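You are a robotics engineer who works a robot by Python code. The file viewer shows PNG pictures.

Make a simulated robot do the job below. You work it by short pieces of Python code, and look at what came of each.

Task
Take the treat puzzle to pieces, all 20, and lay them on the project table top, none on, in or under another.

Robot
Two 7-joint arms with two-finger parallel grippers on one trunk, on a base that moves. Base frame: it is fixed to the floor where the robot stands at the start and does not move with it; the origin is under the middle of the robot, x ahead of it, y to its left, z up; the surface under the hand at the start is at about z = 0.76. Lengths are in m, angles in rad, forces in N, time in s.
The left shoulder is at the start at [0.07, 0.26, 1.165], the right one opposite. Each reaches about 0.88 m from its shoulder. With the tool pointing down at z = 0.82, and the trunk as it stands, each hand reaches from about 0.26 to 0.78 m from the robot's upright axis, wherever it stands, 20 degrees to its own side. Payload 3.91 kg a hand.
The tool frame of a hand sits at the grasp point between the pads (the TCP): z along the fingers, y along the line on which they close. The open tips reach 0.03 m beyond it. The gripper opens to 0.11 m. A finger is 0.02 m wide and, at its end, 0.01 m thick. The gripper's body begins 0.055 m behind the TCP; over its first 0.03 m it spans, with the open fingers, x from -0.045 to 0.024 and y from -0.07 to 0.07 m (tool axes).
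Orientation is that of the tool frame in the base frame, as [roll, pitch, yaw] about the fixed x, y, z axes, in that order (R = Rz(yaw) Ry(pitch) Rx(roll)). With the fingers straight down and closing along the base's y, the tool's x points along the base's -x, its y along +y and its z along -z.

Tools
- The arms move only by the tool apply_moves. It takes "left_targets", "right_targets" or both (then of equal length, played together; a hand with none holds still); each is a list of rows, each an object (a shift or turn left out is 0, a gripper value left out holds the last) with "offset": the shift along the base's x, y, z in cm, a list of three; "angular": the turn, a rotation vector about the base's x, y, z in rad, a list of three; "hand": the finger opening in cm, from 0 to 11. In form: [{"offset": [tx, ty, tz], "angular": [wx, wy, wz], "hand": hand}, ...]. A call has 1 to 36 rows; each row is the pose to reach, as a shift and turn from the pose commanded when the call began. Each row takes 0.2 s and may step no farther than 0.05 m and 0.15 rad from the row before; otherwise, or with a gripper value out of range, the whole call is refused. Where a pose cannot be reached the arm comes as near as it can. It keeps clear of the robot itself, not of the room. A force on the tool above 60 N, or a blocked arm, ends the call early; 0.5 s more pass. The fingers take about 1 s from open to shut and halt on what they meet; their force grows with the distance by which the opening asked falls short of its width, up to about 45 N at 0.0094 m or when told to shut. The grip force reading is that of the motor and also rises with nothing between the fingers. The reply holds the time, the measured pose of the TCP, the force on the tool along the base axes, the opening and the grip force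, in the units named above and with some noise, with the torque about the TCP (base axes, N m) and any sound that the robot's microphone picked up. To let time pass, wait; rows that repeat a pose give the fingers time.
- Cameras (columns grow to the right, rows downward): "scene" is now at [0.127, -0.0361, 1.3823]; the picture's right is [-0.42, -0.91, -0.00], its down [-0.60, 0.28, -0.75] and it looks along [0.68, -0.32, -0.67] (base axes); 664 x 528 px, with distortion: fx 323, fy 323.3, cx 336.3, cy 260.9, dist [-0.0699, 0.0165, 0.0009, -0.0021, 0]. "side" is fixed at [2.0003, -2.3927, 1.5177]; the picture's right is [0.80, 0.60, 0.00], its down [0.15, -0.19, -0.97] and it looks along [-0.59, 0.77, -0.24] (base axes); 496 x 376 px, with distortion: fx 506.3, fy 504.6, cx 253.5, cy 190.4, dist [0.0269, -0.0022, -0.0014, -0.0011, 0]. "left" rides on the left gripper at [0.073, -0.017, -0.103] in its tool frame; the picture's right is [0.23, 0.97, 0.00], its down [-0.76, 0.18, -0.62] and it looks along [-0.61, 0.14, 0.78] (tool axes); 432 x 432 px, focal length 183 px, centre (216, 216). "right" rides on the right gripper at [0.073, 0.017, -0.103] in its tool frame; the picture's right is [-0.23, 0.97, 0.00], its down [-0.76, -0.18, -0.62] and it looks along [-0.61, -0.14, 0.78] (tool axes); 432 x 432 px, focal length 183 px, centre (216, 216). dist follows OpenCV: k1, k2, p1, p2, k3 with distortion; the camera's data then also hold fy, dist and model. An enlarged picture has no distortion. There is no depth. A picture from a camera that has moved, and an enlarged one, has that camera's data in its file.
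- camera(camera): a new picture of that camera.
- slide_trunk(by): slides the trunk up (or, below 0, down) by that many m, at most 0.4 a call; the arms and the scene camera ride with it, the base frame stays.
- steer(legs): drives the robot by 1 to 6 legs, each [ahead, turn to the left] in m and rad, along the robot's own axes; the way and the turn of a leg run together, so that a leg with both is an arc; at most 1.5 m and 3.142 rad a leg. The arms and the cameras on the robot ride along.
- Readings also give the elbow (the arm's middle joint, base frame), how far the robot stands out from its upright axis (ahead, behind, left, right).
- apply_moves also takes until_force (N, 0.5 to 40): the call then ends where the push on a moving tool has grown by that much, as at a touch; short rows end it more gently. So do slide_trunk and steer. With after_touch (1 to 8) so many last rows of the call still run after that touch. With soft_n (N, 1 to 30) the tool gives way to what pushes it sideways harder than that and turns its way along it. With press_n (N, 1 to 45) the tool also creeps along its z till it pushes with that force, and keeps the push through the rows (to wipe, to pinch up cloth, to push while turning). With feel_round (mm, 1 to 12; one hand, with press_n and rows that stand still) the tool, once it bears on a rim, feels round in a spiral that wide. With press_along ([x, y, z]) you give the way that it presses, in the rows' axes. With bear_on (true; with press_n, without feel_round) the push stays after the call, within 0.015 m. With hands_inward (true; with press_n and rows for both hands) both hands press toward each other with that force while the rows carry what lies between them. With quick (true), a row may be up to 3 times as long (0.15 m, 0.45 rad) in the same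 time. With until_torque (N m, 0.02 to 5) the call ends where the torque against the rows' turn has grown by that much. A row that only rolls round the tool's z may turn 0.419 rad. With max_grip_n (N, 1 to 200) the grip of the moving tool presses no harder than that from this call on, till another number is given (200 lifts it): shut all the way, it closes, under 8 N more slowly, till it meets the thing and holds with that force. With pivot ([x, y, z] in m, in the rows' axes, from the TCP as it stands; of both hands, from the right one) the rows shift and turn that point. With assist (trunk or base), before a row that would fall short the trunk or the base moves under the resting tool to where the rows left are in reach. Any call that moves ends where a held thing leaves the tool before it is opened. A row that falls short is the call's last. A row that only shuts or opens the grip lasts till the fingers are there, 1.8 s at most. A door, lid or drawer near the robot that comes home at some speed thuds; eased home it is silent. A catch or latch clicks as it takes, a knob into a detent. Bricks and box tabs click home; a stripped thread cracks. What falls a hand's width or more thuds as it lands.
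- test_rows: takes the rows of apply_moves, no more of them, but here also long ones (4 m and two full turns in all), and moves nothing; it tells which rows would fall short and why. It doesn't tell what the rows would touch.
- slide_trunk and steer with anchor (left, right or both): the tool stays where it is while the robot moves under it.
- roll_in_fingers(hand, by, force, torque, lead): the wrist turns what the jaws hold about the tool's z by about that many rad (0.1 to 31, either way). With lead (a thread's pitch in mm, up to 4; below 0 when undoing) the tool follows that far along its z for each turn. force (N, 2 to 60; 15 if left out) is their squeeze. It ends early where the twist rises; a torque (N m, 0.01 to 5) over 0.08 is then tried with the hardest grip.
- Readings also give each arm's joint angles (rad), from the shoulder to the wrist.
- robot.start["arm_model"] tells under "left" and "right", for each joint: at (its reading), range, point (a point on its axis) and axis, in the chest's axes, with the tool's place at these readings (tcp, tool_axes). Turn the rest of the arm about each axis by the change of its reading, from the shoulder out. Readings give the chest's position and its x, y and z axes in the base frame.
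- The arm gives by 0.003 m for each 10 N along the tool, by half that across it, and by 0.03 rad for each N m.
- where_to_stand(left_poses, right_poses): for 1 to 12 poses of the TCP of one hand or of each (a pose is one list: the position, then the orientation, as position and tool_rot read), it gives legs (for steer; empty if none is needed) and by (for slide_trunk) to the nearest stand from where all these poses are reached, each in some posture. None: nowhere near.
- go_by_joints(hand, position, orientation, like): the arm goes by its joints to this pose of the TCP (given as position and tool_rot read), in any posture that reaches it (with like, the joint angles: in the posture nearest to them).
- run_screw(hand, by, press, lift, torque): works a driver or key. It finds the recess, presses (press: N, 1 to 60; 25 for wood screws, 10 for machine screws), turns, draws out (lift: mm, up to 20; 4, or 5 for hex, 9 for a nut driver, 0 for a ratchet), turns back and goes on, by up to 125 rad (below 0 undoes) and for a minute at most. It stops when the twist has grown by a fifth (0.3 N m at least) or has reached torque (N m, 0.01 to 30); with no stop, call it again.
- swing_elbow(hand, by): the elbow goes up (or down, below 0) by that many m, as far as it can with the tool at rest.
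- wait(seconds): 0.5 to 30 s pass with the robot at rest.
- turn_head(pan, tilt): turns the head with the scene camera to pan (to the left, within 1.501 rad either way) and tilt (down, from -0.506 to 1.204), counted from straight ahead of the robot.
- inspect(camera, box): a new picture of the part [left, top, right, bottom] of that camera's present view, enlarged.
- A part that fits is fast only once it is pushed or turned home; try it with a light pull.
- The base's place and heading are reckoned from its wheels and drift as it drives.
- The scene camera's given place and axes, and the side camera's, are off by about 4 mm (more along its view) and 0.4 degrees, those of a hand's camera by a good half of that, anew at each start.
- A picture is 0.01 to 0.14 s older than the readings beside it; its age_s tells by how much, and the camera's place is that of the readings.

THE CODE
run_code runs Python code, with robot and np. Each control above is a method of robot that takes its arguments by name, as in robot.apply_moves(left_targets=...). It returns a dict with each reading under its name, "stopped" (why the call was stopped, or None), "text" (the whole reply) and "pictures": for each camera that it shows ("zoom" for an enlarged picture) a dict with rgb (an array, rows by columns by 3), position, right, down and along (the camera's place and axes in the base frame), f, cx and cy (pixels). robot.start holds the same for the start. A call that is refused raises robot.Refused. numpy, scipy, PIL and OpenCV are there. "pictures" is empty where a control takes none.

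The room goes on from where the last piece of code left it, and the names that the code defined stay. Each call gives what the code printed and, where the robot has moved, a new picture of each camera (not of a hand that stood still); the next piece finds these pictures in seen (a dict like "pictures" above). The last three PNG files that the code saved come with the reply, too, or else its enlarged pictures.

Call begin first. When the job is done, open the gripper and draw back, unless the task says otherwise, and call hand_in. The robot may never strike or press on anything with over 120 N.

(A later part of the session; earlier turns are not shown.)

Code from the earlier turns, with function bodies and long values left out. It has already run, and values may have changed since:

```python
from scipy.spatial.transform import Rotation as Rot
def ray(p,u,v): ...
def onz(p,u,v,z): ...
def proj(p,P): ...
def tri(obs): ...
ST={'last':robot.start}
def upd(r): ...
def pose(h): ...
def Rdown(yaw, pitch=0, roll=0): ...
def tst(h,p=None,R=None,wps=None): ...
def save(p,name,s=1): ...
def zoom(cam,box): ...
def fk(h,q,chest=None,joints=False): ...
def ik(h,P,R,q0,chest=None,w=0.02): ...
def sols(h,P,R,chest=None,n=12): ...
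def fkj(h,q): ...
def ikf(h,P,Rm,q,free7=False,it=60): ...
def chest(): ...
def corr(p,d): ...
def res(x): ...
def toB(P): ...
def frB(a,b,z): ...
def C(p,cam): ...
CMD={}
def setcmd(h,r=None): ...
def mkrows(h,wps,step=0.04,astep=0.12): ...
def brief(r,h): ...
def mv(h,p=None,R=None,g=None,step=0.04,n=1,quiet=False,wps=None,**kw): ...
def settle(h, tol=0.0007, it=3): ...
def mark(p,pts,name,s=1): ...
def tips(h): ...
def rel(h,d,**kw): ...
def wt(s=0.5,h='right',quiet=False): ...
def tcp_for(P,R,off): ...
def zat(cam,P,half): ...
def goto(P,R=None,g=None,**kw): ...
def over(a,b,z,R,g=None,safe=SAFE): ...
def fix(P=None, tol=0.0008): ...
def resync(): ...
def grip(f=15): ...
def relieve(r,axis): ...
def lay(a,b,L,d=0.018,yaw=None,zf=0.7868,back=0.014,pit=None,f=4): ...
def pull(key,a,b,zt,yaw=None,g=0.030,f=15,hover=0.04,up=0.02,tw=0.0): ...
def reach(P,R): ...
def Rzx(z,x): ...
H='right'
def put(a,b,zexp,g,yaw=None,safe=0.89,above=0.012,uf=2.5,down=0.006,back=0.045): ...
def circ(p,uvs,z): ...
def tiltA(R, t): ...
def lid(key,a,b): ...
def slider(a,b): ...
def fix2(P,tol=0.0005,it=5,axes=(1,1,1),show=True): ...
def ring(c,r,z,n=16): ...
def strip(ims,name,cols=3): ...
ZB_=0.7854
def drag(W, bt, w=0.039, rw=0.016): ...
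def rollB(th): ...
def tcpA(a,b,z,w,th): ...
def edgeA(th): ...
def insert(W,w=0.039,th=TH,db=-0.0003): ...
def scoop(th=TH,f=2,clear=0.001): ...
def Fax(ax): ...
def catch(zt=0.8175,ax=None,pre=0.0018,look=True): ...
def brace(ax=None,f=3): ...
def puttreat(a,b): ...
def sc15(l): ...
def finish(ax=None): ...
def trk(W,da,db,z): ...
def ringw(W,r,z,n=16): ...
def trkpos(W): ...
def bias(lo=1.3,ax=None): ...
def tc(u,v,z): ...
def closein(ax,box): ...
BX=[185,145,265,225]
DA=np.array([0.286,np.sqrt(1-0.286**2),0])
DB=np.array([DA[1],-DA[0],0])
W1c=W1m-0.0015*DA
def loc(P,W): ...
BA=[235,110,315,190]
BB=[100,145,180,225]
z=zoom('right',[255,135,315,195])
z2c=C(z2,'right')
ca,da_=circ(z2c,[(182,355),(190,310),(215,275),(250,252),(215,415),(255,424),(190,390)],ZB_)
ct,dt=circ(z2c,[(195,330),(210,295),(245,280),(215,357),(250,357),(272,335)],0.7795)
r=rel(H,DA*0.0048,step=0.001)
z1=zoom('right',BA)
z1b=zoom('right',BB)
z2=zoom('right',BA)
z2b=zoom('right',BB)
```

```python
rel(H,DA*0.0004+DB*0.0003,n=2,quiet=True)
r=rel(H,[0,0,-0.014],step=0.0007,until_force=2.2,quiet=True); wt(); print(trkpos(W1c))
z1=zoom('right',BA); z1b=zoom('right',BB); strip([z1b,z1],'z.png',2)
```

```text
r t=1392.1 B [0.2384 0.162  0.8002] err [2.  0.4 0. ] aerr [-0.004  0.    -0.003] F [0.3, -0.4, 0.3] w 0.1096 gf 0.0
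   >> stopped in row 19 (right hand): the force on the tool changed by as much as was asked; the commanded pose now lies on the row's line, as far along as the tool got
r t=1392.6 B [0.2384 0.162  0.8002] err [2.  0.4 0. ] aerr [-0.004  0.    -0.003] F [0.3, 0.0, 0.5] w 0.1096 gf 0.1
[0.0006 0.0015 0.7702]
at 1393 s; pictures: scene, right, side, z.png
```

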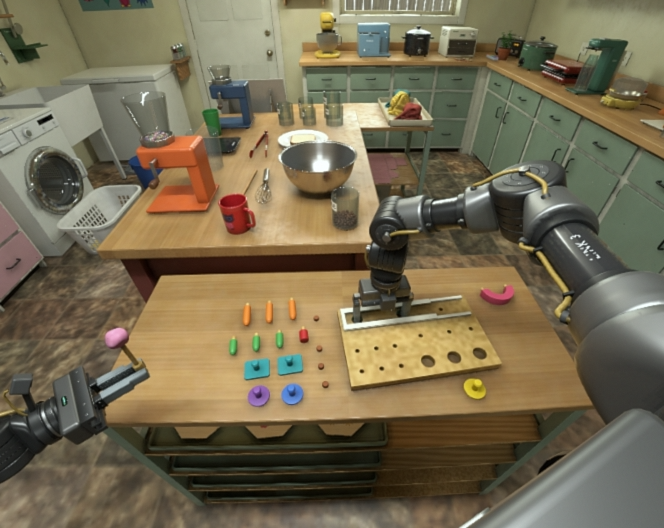

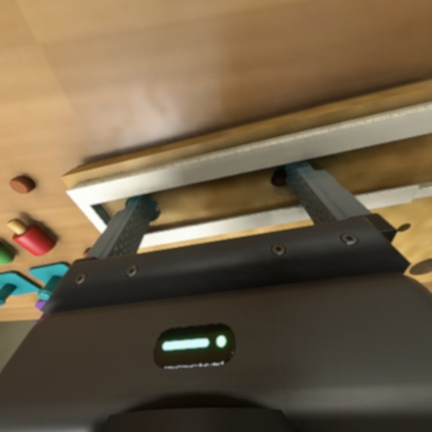

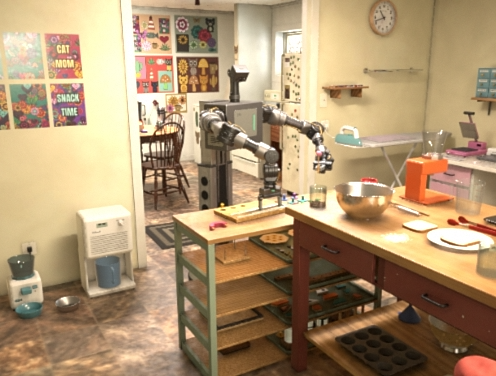

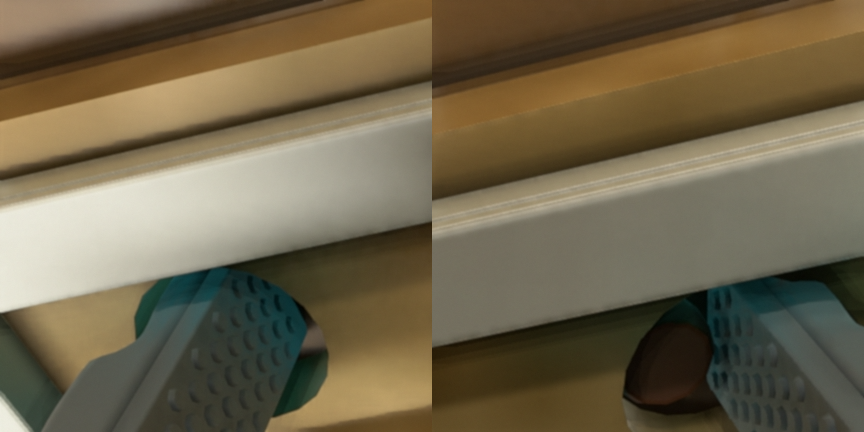

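```python
BA=[245,125,325,205]
rel(H,[0,0,0.0005],n=2,quiet=True)
def load(lo=3.2,hi=5.5,n=8):
    for i in range(n):
        F=Fax(-DA)
        if F>=lo: break
        rel(H,DA*(0.0006 if F<lo-1.2 else 0.0003),n=2,quiet=True); wt(0.5,quiet=True)
    print('load',i,trkpos(W1c),round(Fax(-DA),1),ST['last']['right_force'],ST['last']['right_grasp_force'])
wt(0.5,quiet=True); load()
ims=[zoom('right',BA)]
for i in range(3):
    r=rel(H,[0,0,0.0025],step=0.00125,quiet=True); wt(0.5,quiet=True); print(trkpos(W1c),round(Fax(-DA),1)); ims.append(zoom('right',BA))
    if Fax(-DA)<1.0: break
    load(n=2)
strip(ims,'z.png',2)
```

```text
load 5 [0.0015 0.0024 0.7708] 3.6 [-0.5, -3.6, 0.6] 1.6
[0.0006 0.002  0.7718] 3.2
load 0 [0.0006 0.002  0.7718] 3.2 [-0.5, -3.2, -0.3] 1.2
[-0.0001  0.0001  0.7742] 4.0
load 0 [-0.0001  0.0001  0.7742] 4.0 [-1.6, -3.7, -0.3] 1.7
[0.0017 0.001  0.7781] 3.5
load 0 [0.0017 0.001  0.7781] 3.5 [-1.1, -3.3, 0.5] 1.6
at 1403 s; pictures: scene, right, left, side, z.png
```

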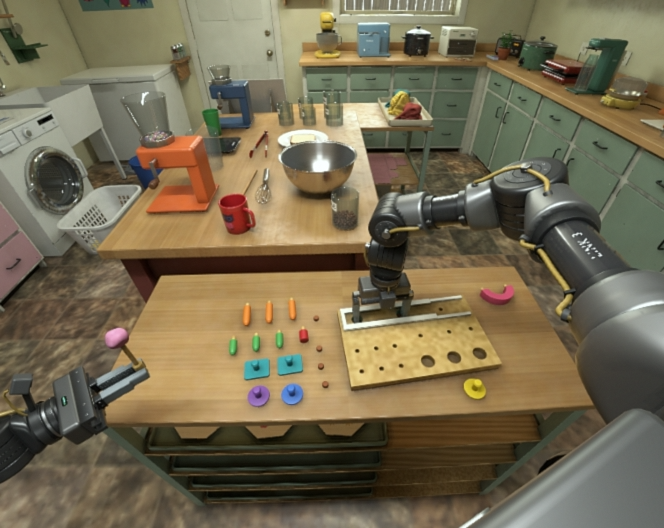

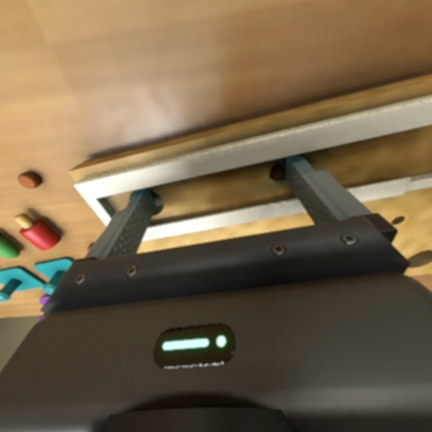

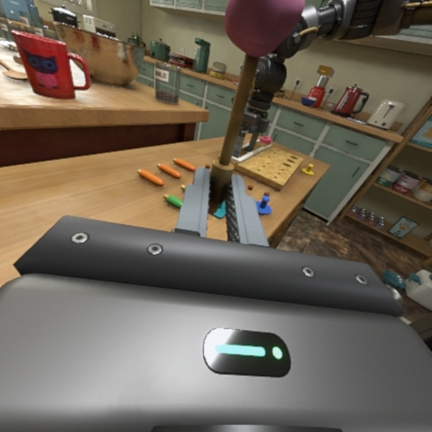

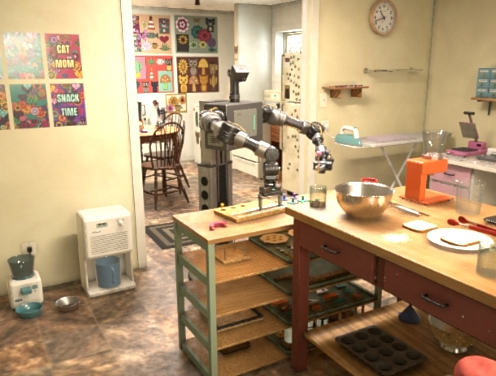

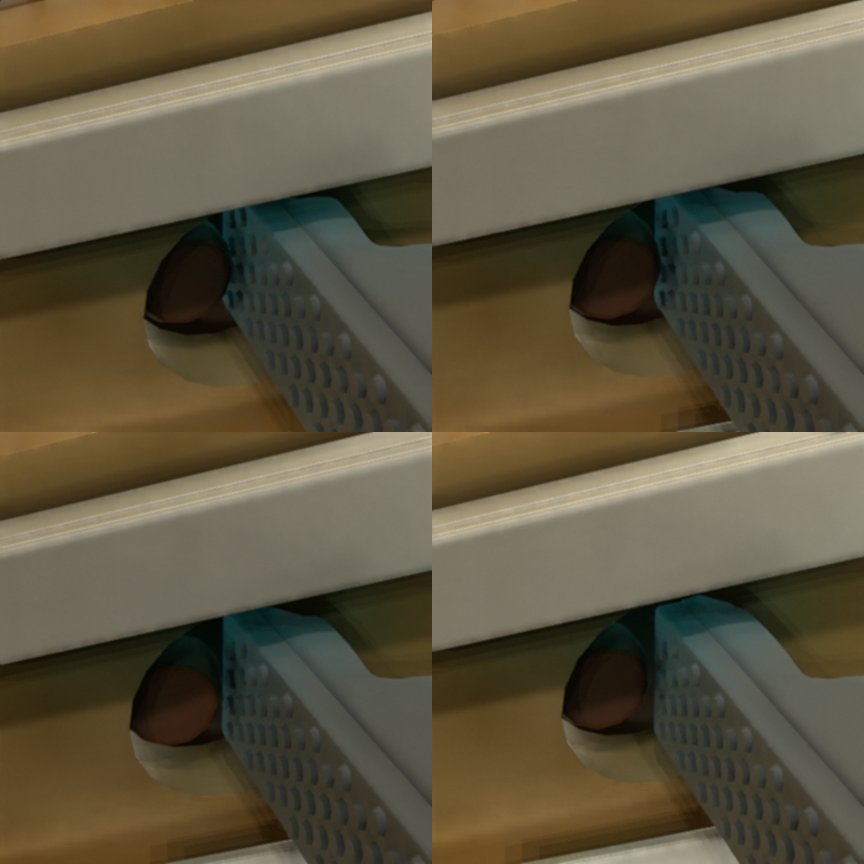

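```python
rel(H,-DA*0.0022,n=2,quiet=True); wt(); print(trkpos(W1c),round(Fax(-DA),1))
mv(H,CMD[H][0]-DA*0.002-DB*0.0005,g=0.1055,n=4,quiet=True); wt(1.5); print(trkpos(W1c),round(Fax(-DA),1))
z0=zoom('right',BA); z0b=zoom('right',BB)
r=rel(H,[0,0,-0.010],step=0.0007,until_force=2.2,quiet=True); wt(); print(trkpos(W1c))
z1=zoom('right',BA); z1b=zoom('right',BB); strip([z0b,z0,z1b,z1],'z.png',2)
```

```text
r t=1404.4 B [0.2369 0.1613 0.808 ] err [ 0.9 -1.  -0.2] aerr [-0.002 -0.002 -0.002] F [0.5, -0.1, 0.1] w 0.1098 gf 0.1
[-0.001   0.0008  0.778 ] -0.0
r t=1407.4 B [0.2355 0.1609 0.8091] err [ 1.1 -0.5  0.9] aerr [ 0.002 -0.006 -0.003] F [0.5, 0.2, -0.2] w 0.1059 gf 0.1
[-0.0005  0.0004  0.7791] -0.3
r t=1411.0 B [0.2372 0.1616 0.7995] err [2.3 1.  0. ] aerr [ 0.002 -0.006 -0.003] F [-0.2, -0.4, 0.2] w 0.1059 gf 0.0
   >> stopped in row 15 (right hand): the force on the tool changed by as much as was asked; the commanded pose now lies on the row's line, as far along as the tool got
r t=1411.5 B [0.2372 0.1616 0.7995] err [2.3 1.  0. ] aerr [ 0.002 -0.006 -0.003] F [-0.8, -0.5, 1.9] w 0.1059 gf 0.2
[0.0013 0.0011 0.7695]
at 1411 s; pictures: scene, right, left, side, z.png
```

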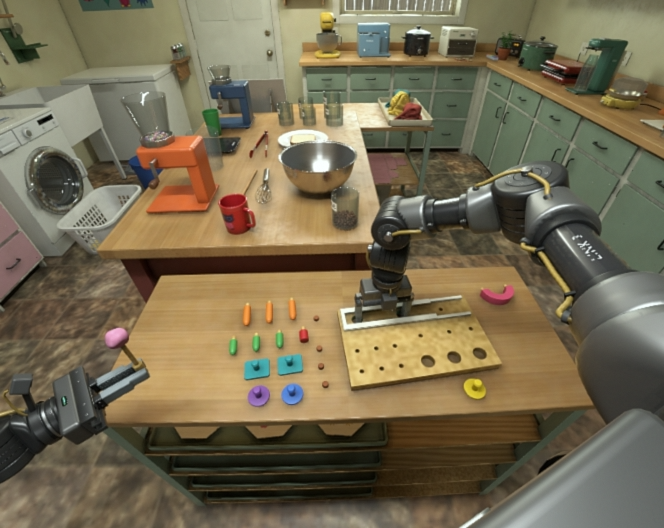

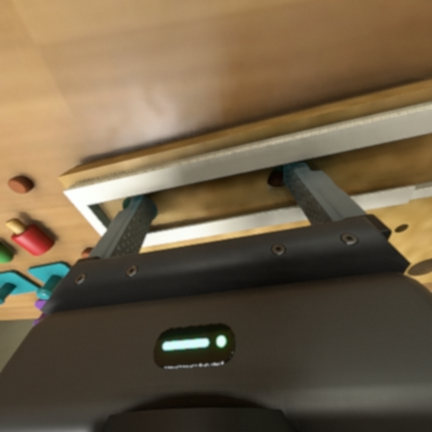

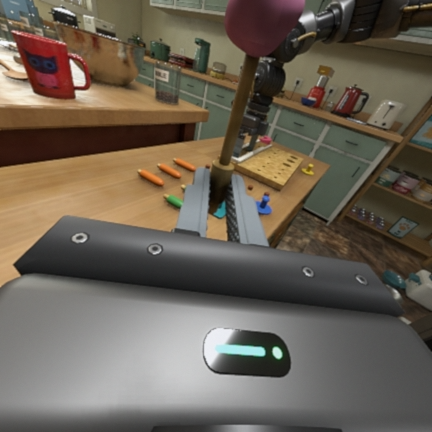

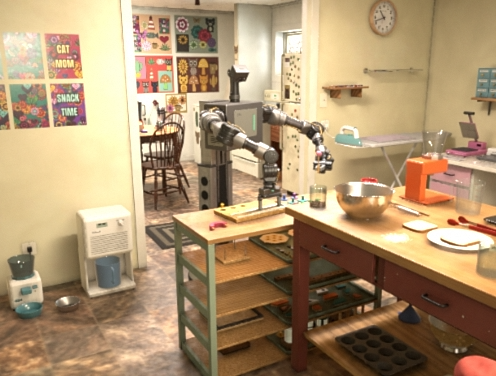

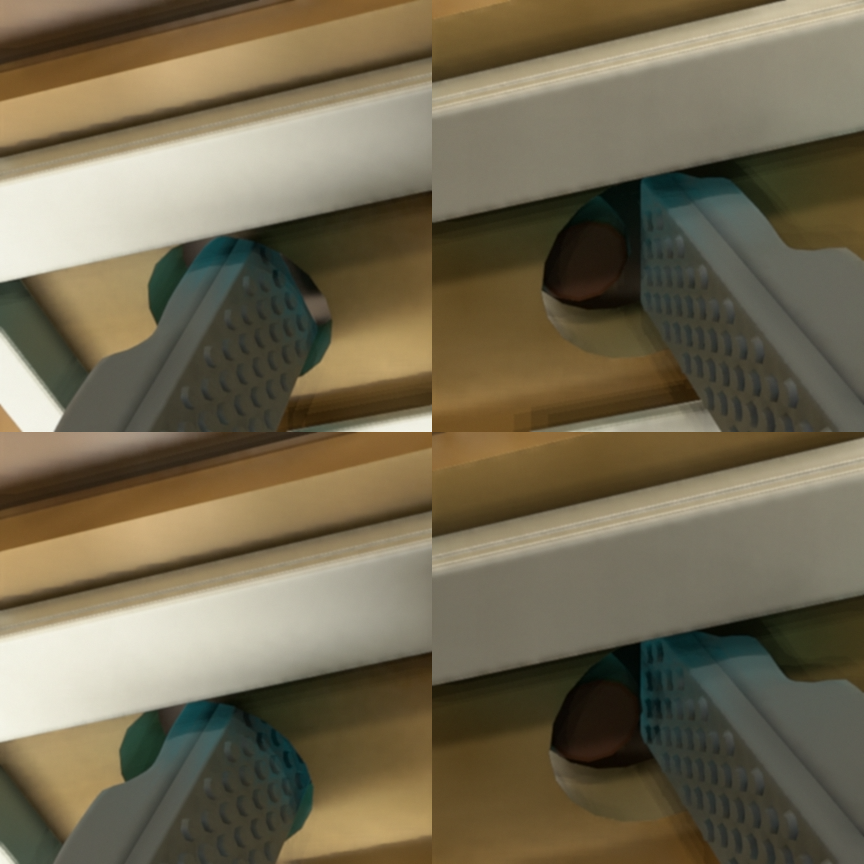

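```python
rel(H,[0,0,0.0007],n=2,quiet=True)
r=mv(H,g=0,n=3,max_grip_n=3,quiet=True); wt(); r=mv(H,g=0,n=3,max_grip_n=5,quiet=True); wt(); print(trkpos(W1c),Fax(-DA))
bias(2.5,-DA); ims=[zoom('right',BA)]
for i in range(3):
    r=rel(H,[0,0,0.003],step=0.003,quiet=True); wt(); print(trkpos(W1c),round(Fax(-DA),1)); ims.append(zoom('right',BA))
    if r['right_grip_width']<0.098: break
strip(ims,'z.png',2)
```

```text
r t=1418.6 B [0.2358 0.1615 0.8005] err [ 1.8 -0.3  0.3] aerr [-0.005 -0.003 -0.003] F [0.0, -3.9, 1.0] w 0.0996 gf 5.7
r t=1420.6 B [0.2358 0.1615 0.8005] err [ 1.8 -0.3  0.3] aerr [-0.005 -0.003 -0.003] F [0.5, -4.1, 0.3] w 0.0996 gf 5.7
[0.003  0.001  0.7705] 3.7857414320619265
r t=1423.0 B [0.235  0.1615 0.8016] err [ 1.6 -1.1 -1.6] aerr [-0.006 -0.    -0.003] F [-0.2, -2.7, -4.0] w 0.0995 gf 5.8
[0.0023 0.0011 0.7716] 2.6
r t=1425.5 B [0.2357 0.1607 0.8044] err [ 1.  -0.2 -1.8] aerr [ 0.001 -0.001 -0.002] F [-1.4, -2.7, -4.6] w 0.0995 gf 5.8
[0.003  0.0002 0.7744] 3.0
r t=1428.0 B [0.2347 0.1609 0.8078] err [ 0.9 -1.2 -1.4] aerr [ 0.001 -0.001 -0.002] F [-0.7, -2.7, -3.6] w 0.0995 gf 6.2
[0.002  0.0004 0.7778] 2.8
at 1429 s; pictures: scene, right, left, side, z.png
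```

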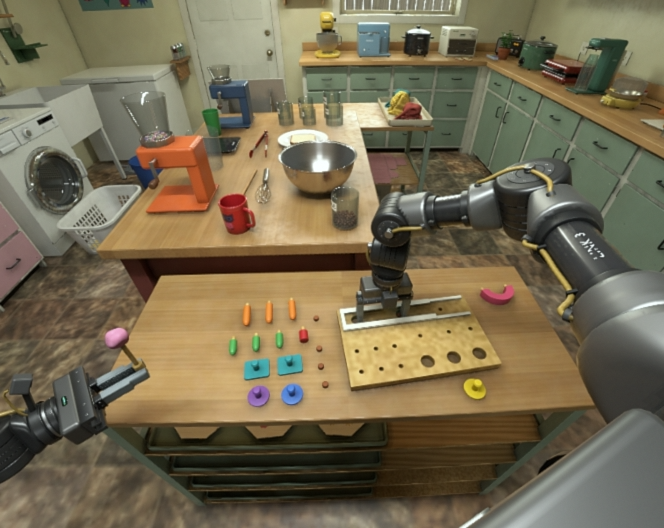

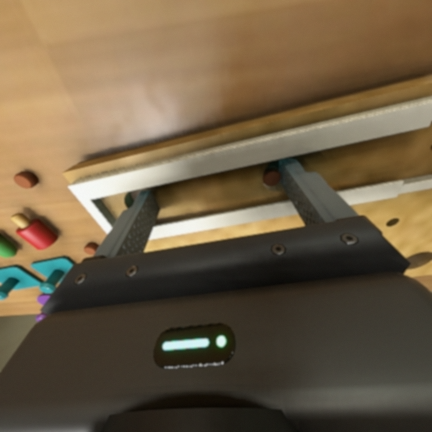

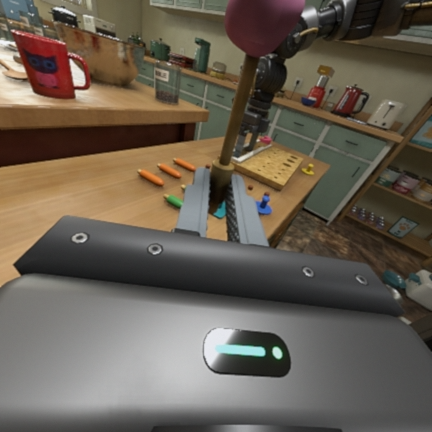

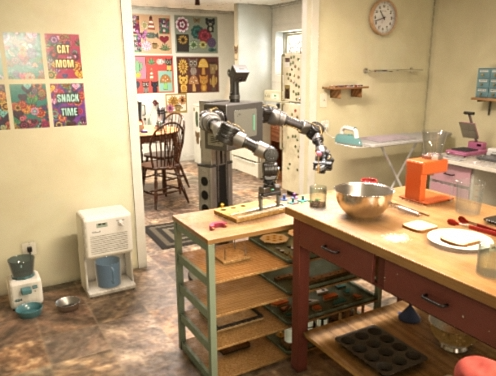

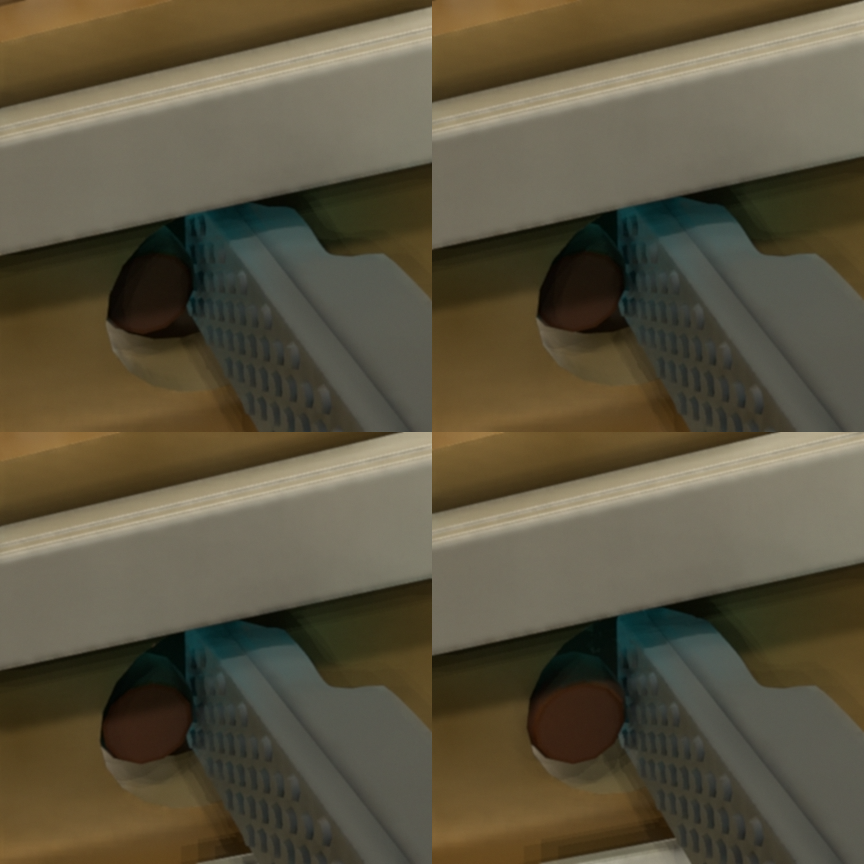

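```python
ims=[]
for i in range(6):
    F=Fax(-DA); z=CMD[H][0][2]
    d=np.array([0,0,0.002 if z<0.8125 else 0.001])+DA*(0.0004 if F<3.5 else 0.0002 if F<4.5 else 0.0)
    r=rel(H,d,n=2,quiet=True); r=wt(); print(trkpos(W1c),round(Fax(-DA),1),round(CMD[H][0][2],4)); ims.append(zoom('right',BA))
    if r['right_grip_width']<0.096 or Fax(-DA)<1.0:
        mv(H,g=r['right_grip_width']+0.004,n=3); break
strip(ims,'z.png',3)
```

```text
r t=1432.6 B [0.2366 0.1605 0.8094] err [ 0.9  0.3 -1.8] aerr [ 0.001 -0.001  0.   ] F [-0.4, -2.0, -3.5] w 0.0995 gf 5.7
[ 0.0038 -0.      0.7794] 2.0 0.8112
r t=1435.0 B [0.2352 0.1625 0.8102] err [ 2.4 -2.  -3. ] aerr [-0.001 -0.001 -0.002] F [-0.7, -2.9, -3.1] w 0.0996 gf 6.6
[0.0024 0.002  0.7802] 3.0 0.8132
r t=1437.8 B [0.2355 0.1613 0.8155] err [ 1.2 -1.8  1.3] aerr [-0.002 -0.001 -0.003] F [-2.1, -4.9, 0.5] w 0.0989 gf 2.8
[0.003  0.0008 0.7855] 5.3 0.8142
r t=1440.4 B [0.2357 0.1609 0.8169] err [ 0.9 -1.5  1.7] aerr [-0.004  0.    -0.003] F [-1.2, -5.8, -0.1] w 0.099 gf 2.9
[0.0032 0.0004 0.7869] 5.9 0.8152
r t=1443.0 B [0.2362 0.1607 0.8177] err [ 0.8 -0.9  1.5] aerr [-0.004 -0.003 -0.003] F [-0.4, -5.8, 0.9] w 0.099 gf 2.9
[0.0037 0.0002 0.7877] 5.7 0.8162
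r t=1445.5 B [0.2356 0.1604 0.8193] err [ 0.4 -1.4  2.1] aerr [-0.004 -0.003 -0.003] F [-1.8, -5.0, 1.5] w 0.0989 gf 2.0
[ 0.0032 -0.0001  0.7893] 5.3 0.8172
at 1446 s; pictures: scene, right, left, side, z.png
```

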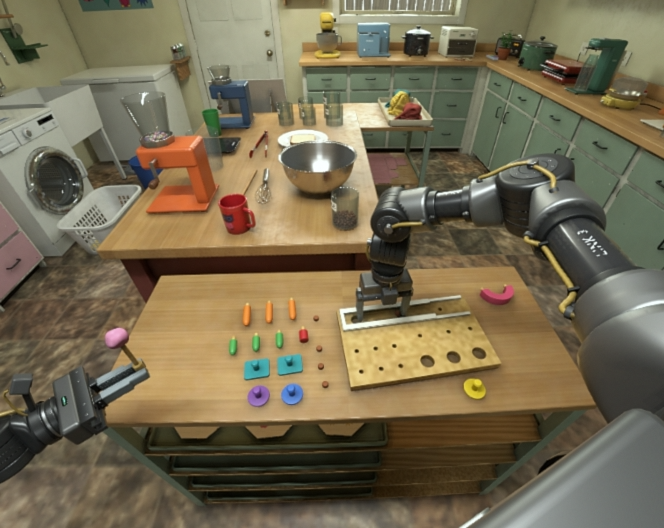

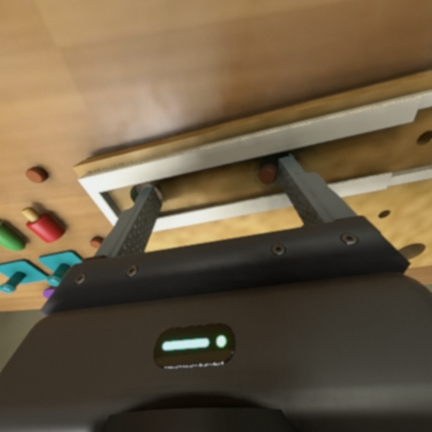

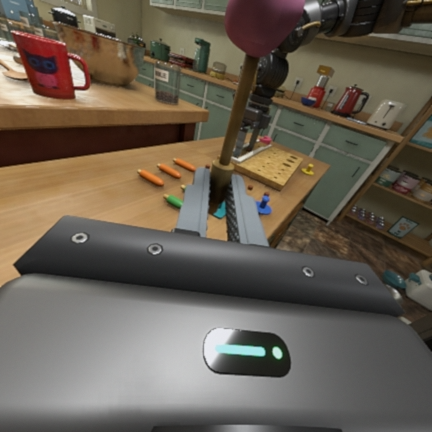

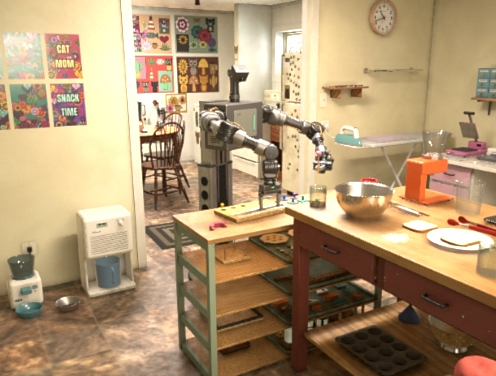

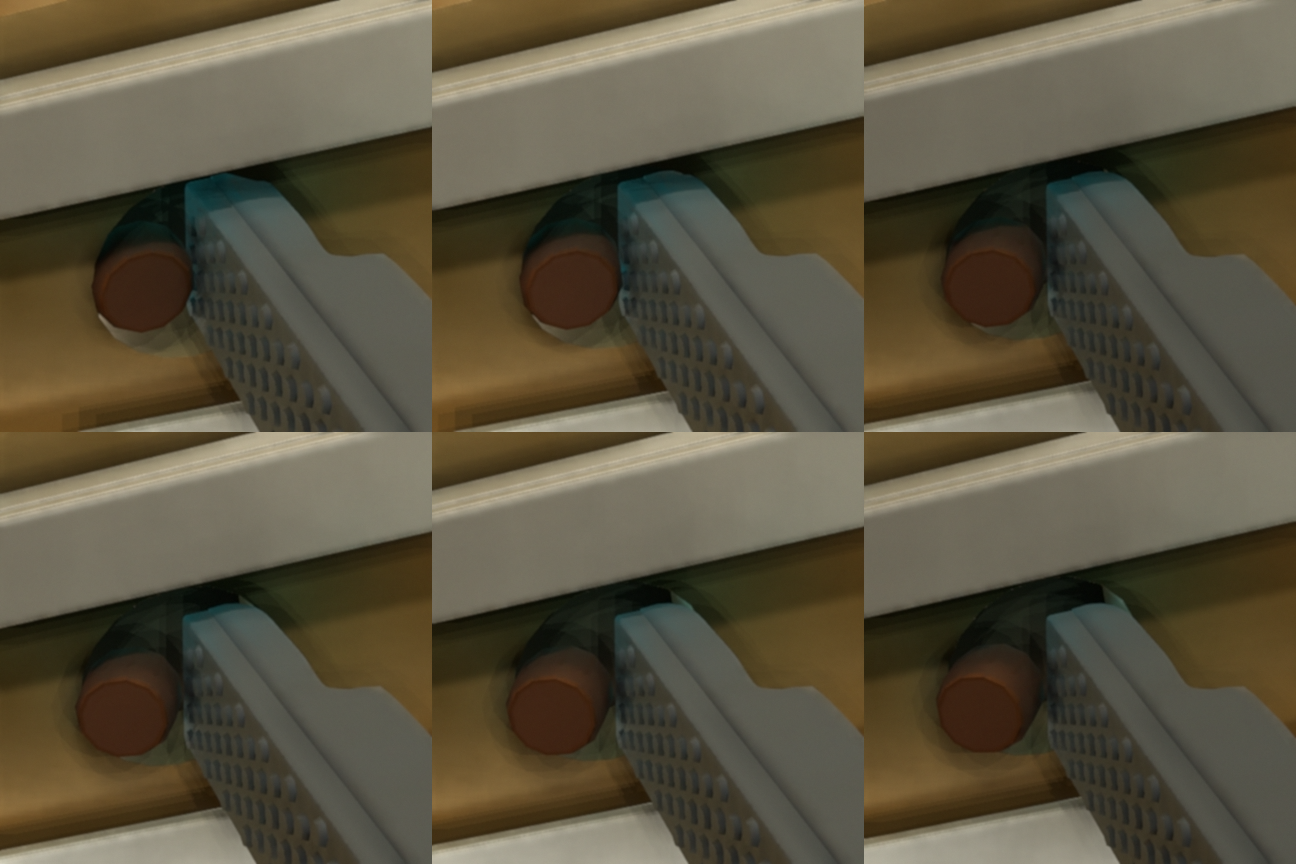

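```python
ims=[]
for i in range(6):
    F=Fax(-DA)
    d=np.array([0,0,0.0008])+DA*(0.0009 if F<3.8 else 0.0006 if F<5 else 0.0003)
    r=rel(H,d,n=2,quiet=True); print(trkpos(W1c),round(Fax(-DA),1),r['right_force'],r['right_grip_width'],round(CMD[H][0][2],4))
    if r['right_grip_width']>=0.096: r=wt(0.5,quiet=True); print('  ',round(Fax(-DA),1),r['right_force'],r['right_grip_width'])
    ims.append(zoom('right',BA))
    if r['right_grip_width']<0.096 or Fax(-DA)<1.0:
        r=wt(1.0); break
strip(ims,'z.png',3)
```

```text
[0.0039 0.001  0.7902] 2.7 [-0.7, -2.6, 1.1] 0.0987 0.818
   1.9 [0.1, -2.0, 0.6] 0.0987
[0.0066 0.0011 0.7909] 4.2 [-1.2, -4.0, 3.2] 0.0973 0.8188
   3.8 [-1.3, -3.6, 2.5] 0.0973
[ 0.0133 -0.0006  0.7892] 0.2 [-0.6, 0.0, -0.2] 0.0849 0.8196
r t=1456.8 B [0.2387 0.1603 0.8189] err [ 0.6 -0.1 -0.7] aerr [ 0.003 -0.001 -0.004] F [0.2, 0.5, -1.7] w 0.0551 gf 0.0
at 1457 s; pictures: scene, right, left, side, z.png
```

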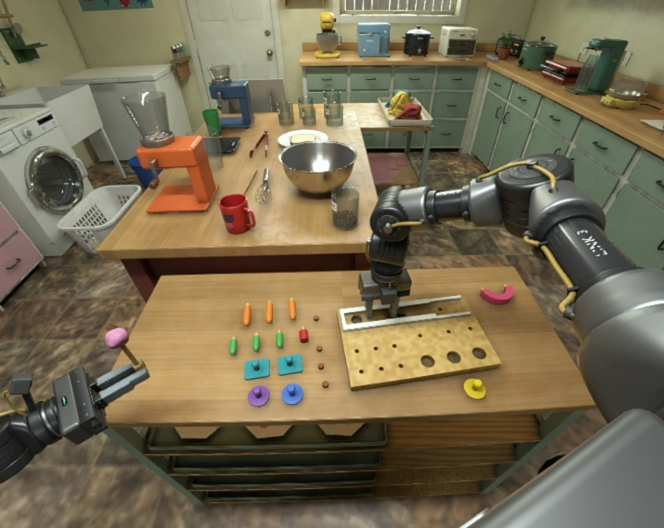

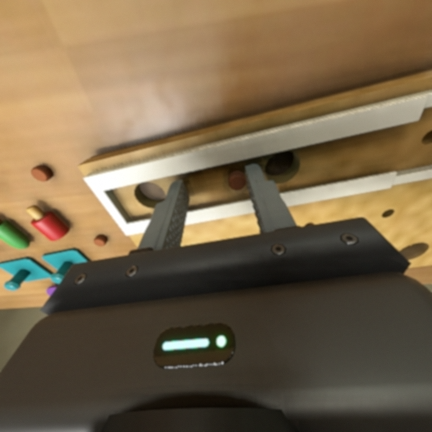

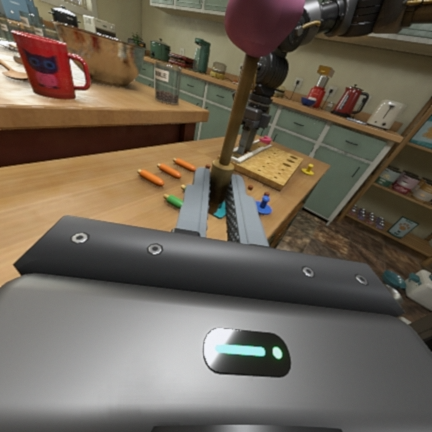

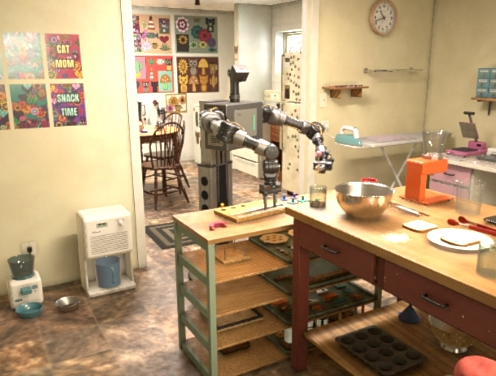

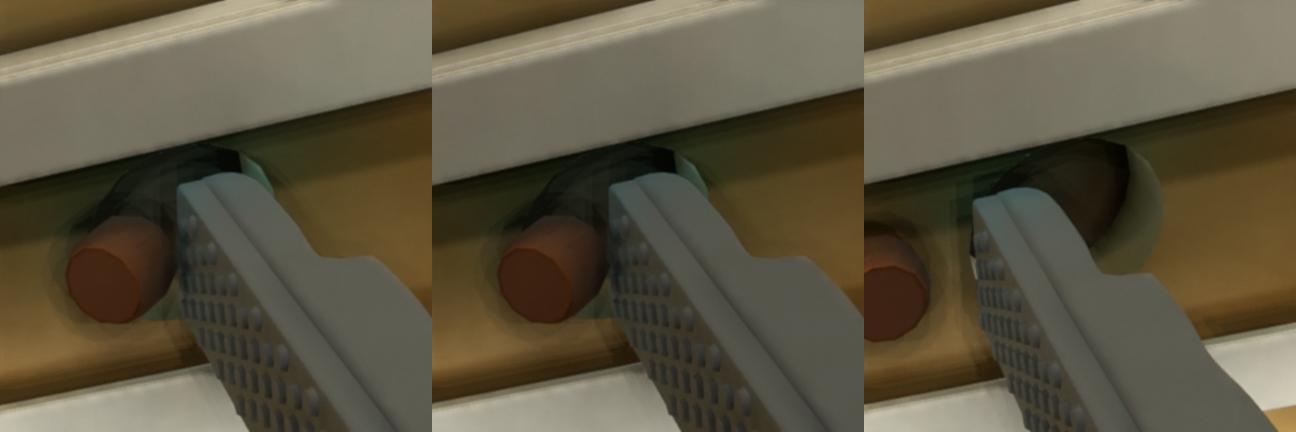

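```python
for i in range(4):
    r=wt(1.0)
    if r['right_grasp_force']>3: break
z=zoom('right',BX); save(z['rgb'],'z.png')
```

```text
r t=1460.2 B [0.24   0.1617 0.82  ] err [2.3 0.8 0.4] aerr [ 0.004  0.001 -0.004] F [0.5, 0.4, 0.0] w 0.0137 gf 3.9
at 1460 s; pictures: scene, right, side, z.png
```

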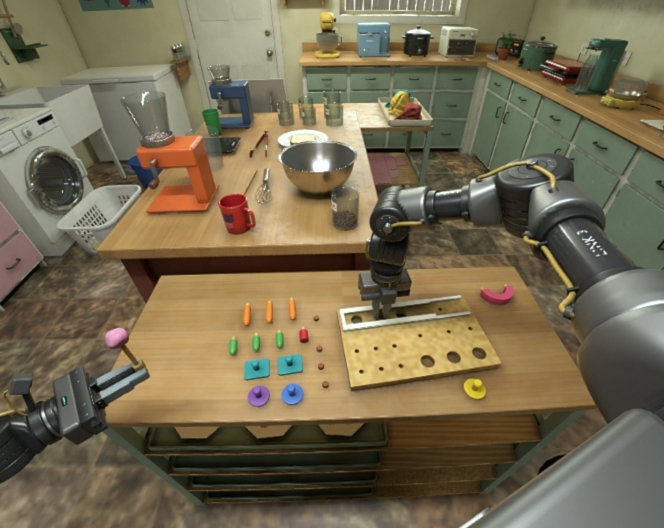

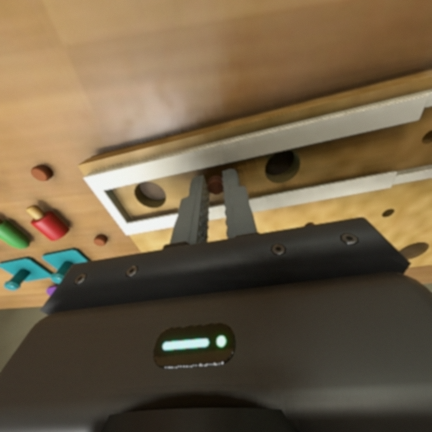

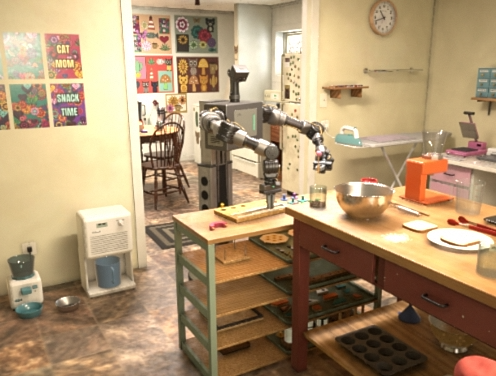

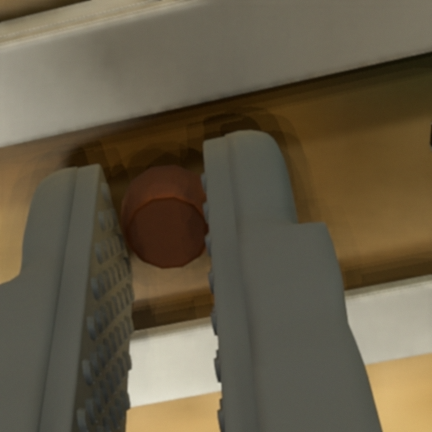

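```python
mv(H,g=0,n=3,max_grip_n=7,quiet=True); wt()
rel(H,[0,0,0.015],step=0.004,quiet=True); r=wt()
assert r['right_grip_width']>0.01
z=puttreat(0.387,0.15); save(z['rgb'],'z.png')
```

```text
r t=1461.3 B [0.24   0.1617 0.82  ] err [2.3 0.8 0.4] aerr [ 0.004  0.001 -0.004] F [0.6, -0.1, -0.4] w 0.0137 gf 4.1
r t=1462.9 B [0.2382 0.1618 0.8341] err [ 1.9 -1.  -0.5] aerr [ 0.004  0.001 -0.004] F [-1.1, 0.3, 0.9] w 0.0137 gf 3.6
r t=1466.6 B [0.3879 0.1516 0.8052] err [1.8 0.5 0.2] aerr [ 0.004  0.001 -0.004] F [0.1, 0.4, 0.7] w 0.0137 gf 4.5
r t=1470.7 B [0.3868 0.1511 0.7944] err [ 1.  -0.4  0. ] aerr [ 0.004  0.001 -0.004] F [-0.1, -0.6, 1.1] w 0.0137 gf 4.6
   >> stopped in row 18 (right hand): the force on the tool changed by as much as was asked; the commanded pose now lies on the row's line, as far along as the tool got
r t=1471.2 B [0.3869 0.1512 0.7944] err [ 1.1 -0.4  0. ] aerr [ 0.004  0.001 -0.004] F [-0.2, -0.2, 1.0] w 0.0137 gf 4.5
at 1475 s; pictures: scene, right, left, side, z.png
```

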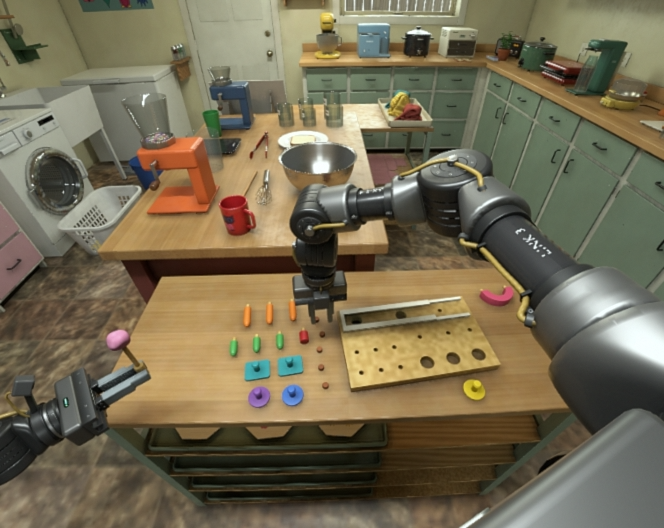

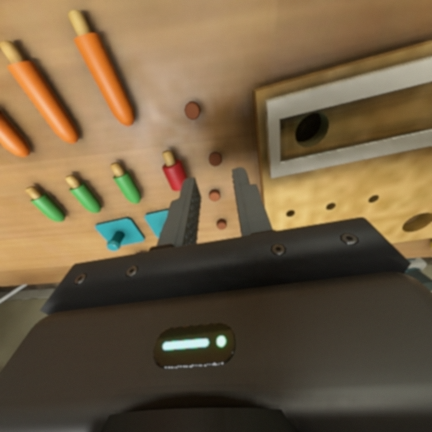

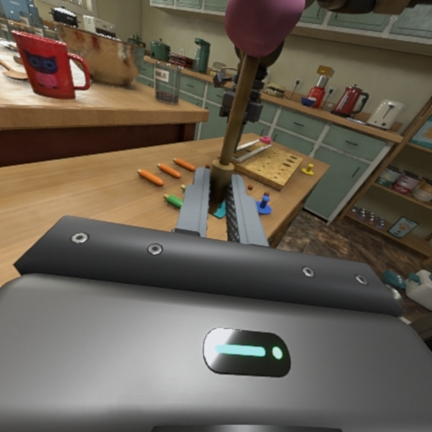

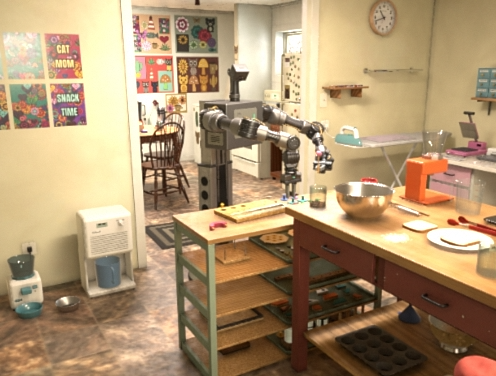

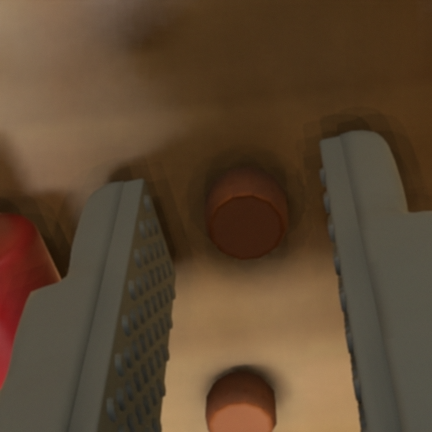

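```python
mv(H,wps=[dict(p=frB(0.387,0.14,0.89),step=0.02),dict(p=frB(0.27,0.02,0.90),step=0.03,g=0.09)],quiet=True); wt(1.0)
zA=zoom('right',[90,20,310,240])
mv(H,frB(0.11,0.02,0.90),step=0.03,quiet=True); wt(1.0)
zB=zoom('right',[110,10,330,230])
save(zA['rgb'],'a.png'); save(zB['rgb'],'b.png')
```

```text
r t=1478.3 B [0.2702 0.0214 0.9007] err [ 1.4 -0.2  0.7] aerr [ 0.002 -0.006 -0.004] F [0.7, -0.1, -0.7] w 0.0902 gf 0.0
r t=1481.1 B [0.1107 0.0234 0.9007] err [ 3.5 -0.3  0.7] aerr [ 0.002 -0.006 -0.004] F [-1.0, -0.3, -0.9] w 0.0902 gf 0.1
at 1481 s; pictures: scene, right, left, side, a.png, b.png
```

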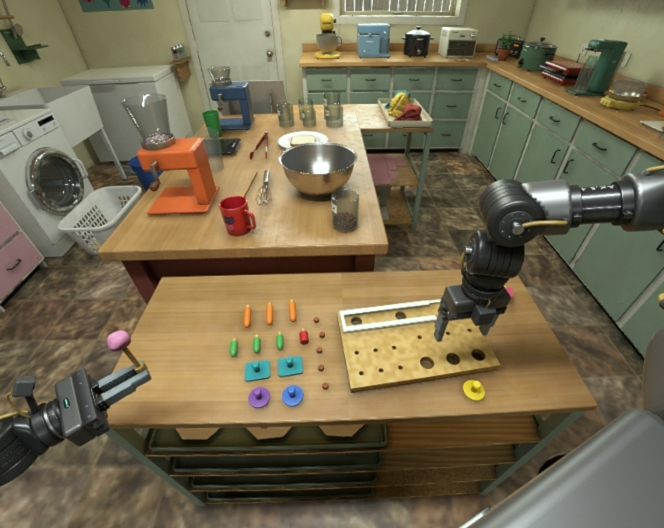

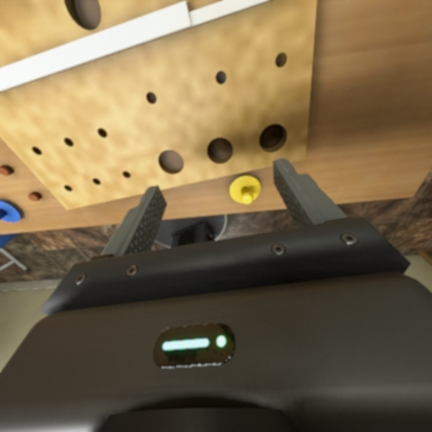

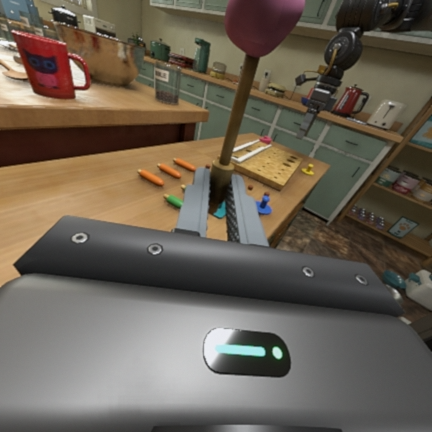

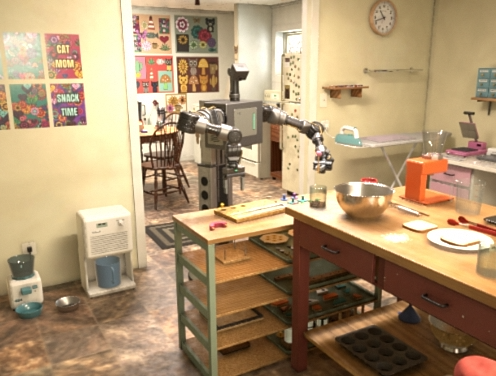

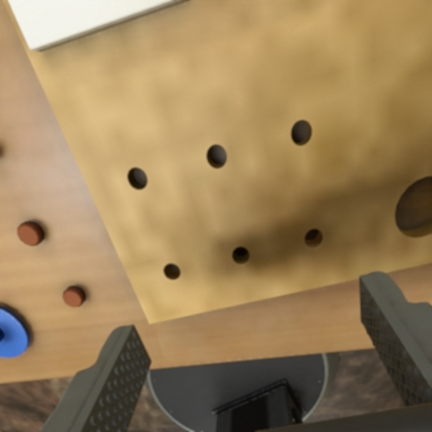

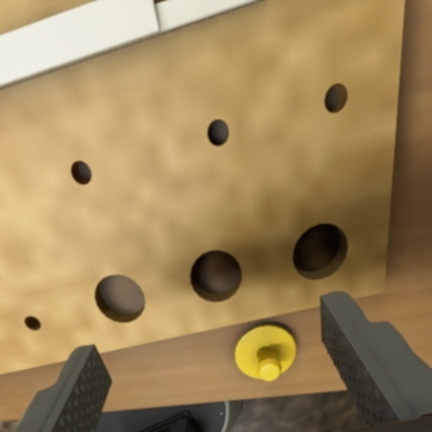

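```python
z1=zoom('right',[150,105,300,185])
pl,Rl=pose('left'); print(toB(pl),Rl.as_matrix().round(3), ST['last']['left_grip_width'],ST['last']['left_grasp_force'])
c=pl+Rl.apply([0.04,0,0.02])
z2=zat('scene',c,55); z3=zoom('left',[150,0,350,230])
save(z1['rgb'],'a.png'); save(z2['rgb'],'b.png'); save(z3['rgb'],'c.png')
```

```text
[0.7412 0.0072 0.9111] [[-0.003 -0.965  0.261]
 [-0.001 -0.261 -0.965]
 [ 1.    -0.003 -0.   ]] 0.0148 26.7
at 1481 s; pictures: a.png, b.png, c.png
```

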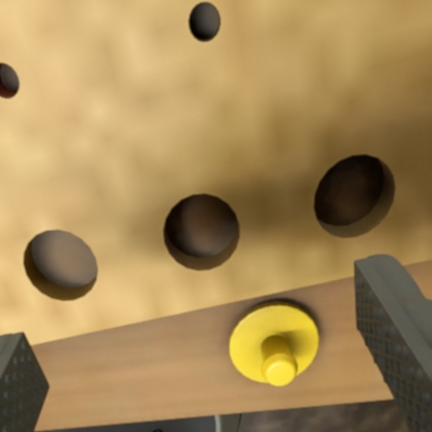

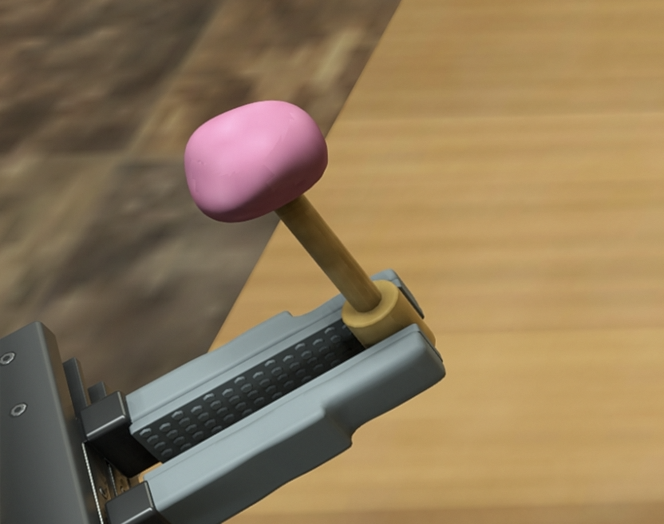

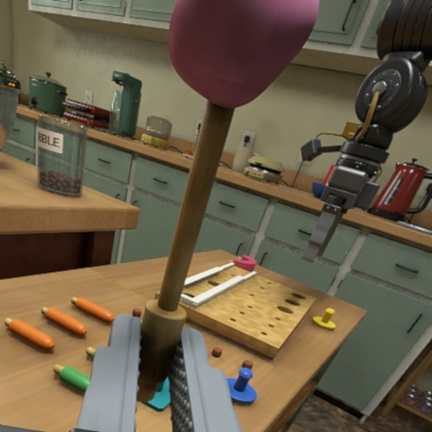

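```python
pl,Rl=CMD['left']; print(pl,pose('left')[0])
yax=Rl.apply([0,1,0])
Rf=Rot.from_rotvec(yax*np.radians(-86))*Rl
if Rf.apply([0,0,1])[2]>0: Rf=Rot.from_rotvec(yax*np.radians(86))*Rl
print(Rf.as_matrix().round(3))
PL=frB(0.785,0.13,0.90)
tst('left',wps=[dict(p=pl+[0,0,0.02]),dict(p=PL,R=Rf),dict(p=frB(0.785,0.13,0.79))])
print(ST['last']['left_joints'] if 'left_joints' in ST['last'] else [k for k in ST['last'].keys()])
```

```text
[0.5406 0.1833 0.9115] [0.54   0.1827 0.9111]
[[ 0.258 -0.966  0.018]
 [-0.964 -0.259 -0.067]
 [ 0.07   0.    -0.998]]
every row is in reach
['stopped', 'text', 'time', 'left_position', 'left_tool_rot', 'left_force', 'left_mean force', 'left_moment', 'left_grip_width', 'left_grasp_force', 'left_joint angles', 'left_elbow', 'right_position', 'right_tool_rot', 'right_force', 'right_mean force', 'right_moment', 'right_grip_width', 'right_grasp_force', 'right_joint angles', 'right_elbow', 'trunk travel left (down, up)', 'robot x, y, heading', 'stands out', 'chest position', 'chest axes', 'head pan, tilt', 'pictures']
at 1481 s; pictures: scene, side
```

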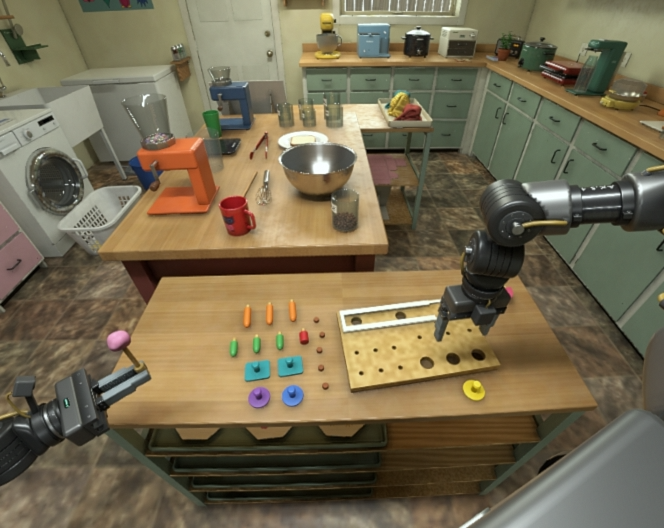

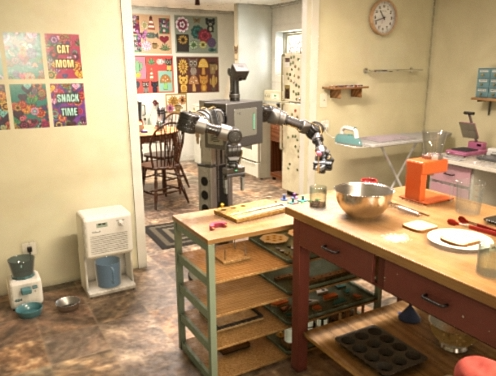

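```python
mv('left',wps=[dict(p=pl+[0,0,0.02],step=0.02),dict(p=PL,R=Rf,n=20)]); r=wt(1.0,'left')
print(r['left_elbow'],r['left_joint angles'])
pl,Rl=pose('left'); z2=zat('scene',pl+Rl.apply([0.035,0,0.02]),60); save(z2['rgb'],'b.png')
```

```text
l t=1485.7 B [0.7846 0.1286 0.9002] err [-1.5  0.   0.2] aerr [ 0.001 -0.004 -0.005] F [0.7, 0.2, 0.8] w 0.0148 gf 26.5
l t=1486.7 B [0.7846 0.1288 0.9005] err [-1.3 -0.1  0.5] aerr [ 0.002 -0.005 -0.006] F [-0.9, -0.3, -0.4] w 0.0148 gf 26.4
[0.4448, 0.2969, 1.2476] [1.717, 0.162, -2.264, 0.995, -0.986, 0.494, -1.944]
at 1487 s; pictures: scene, left, side, b.png
```

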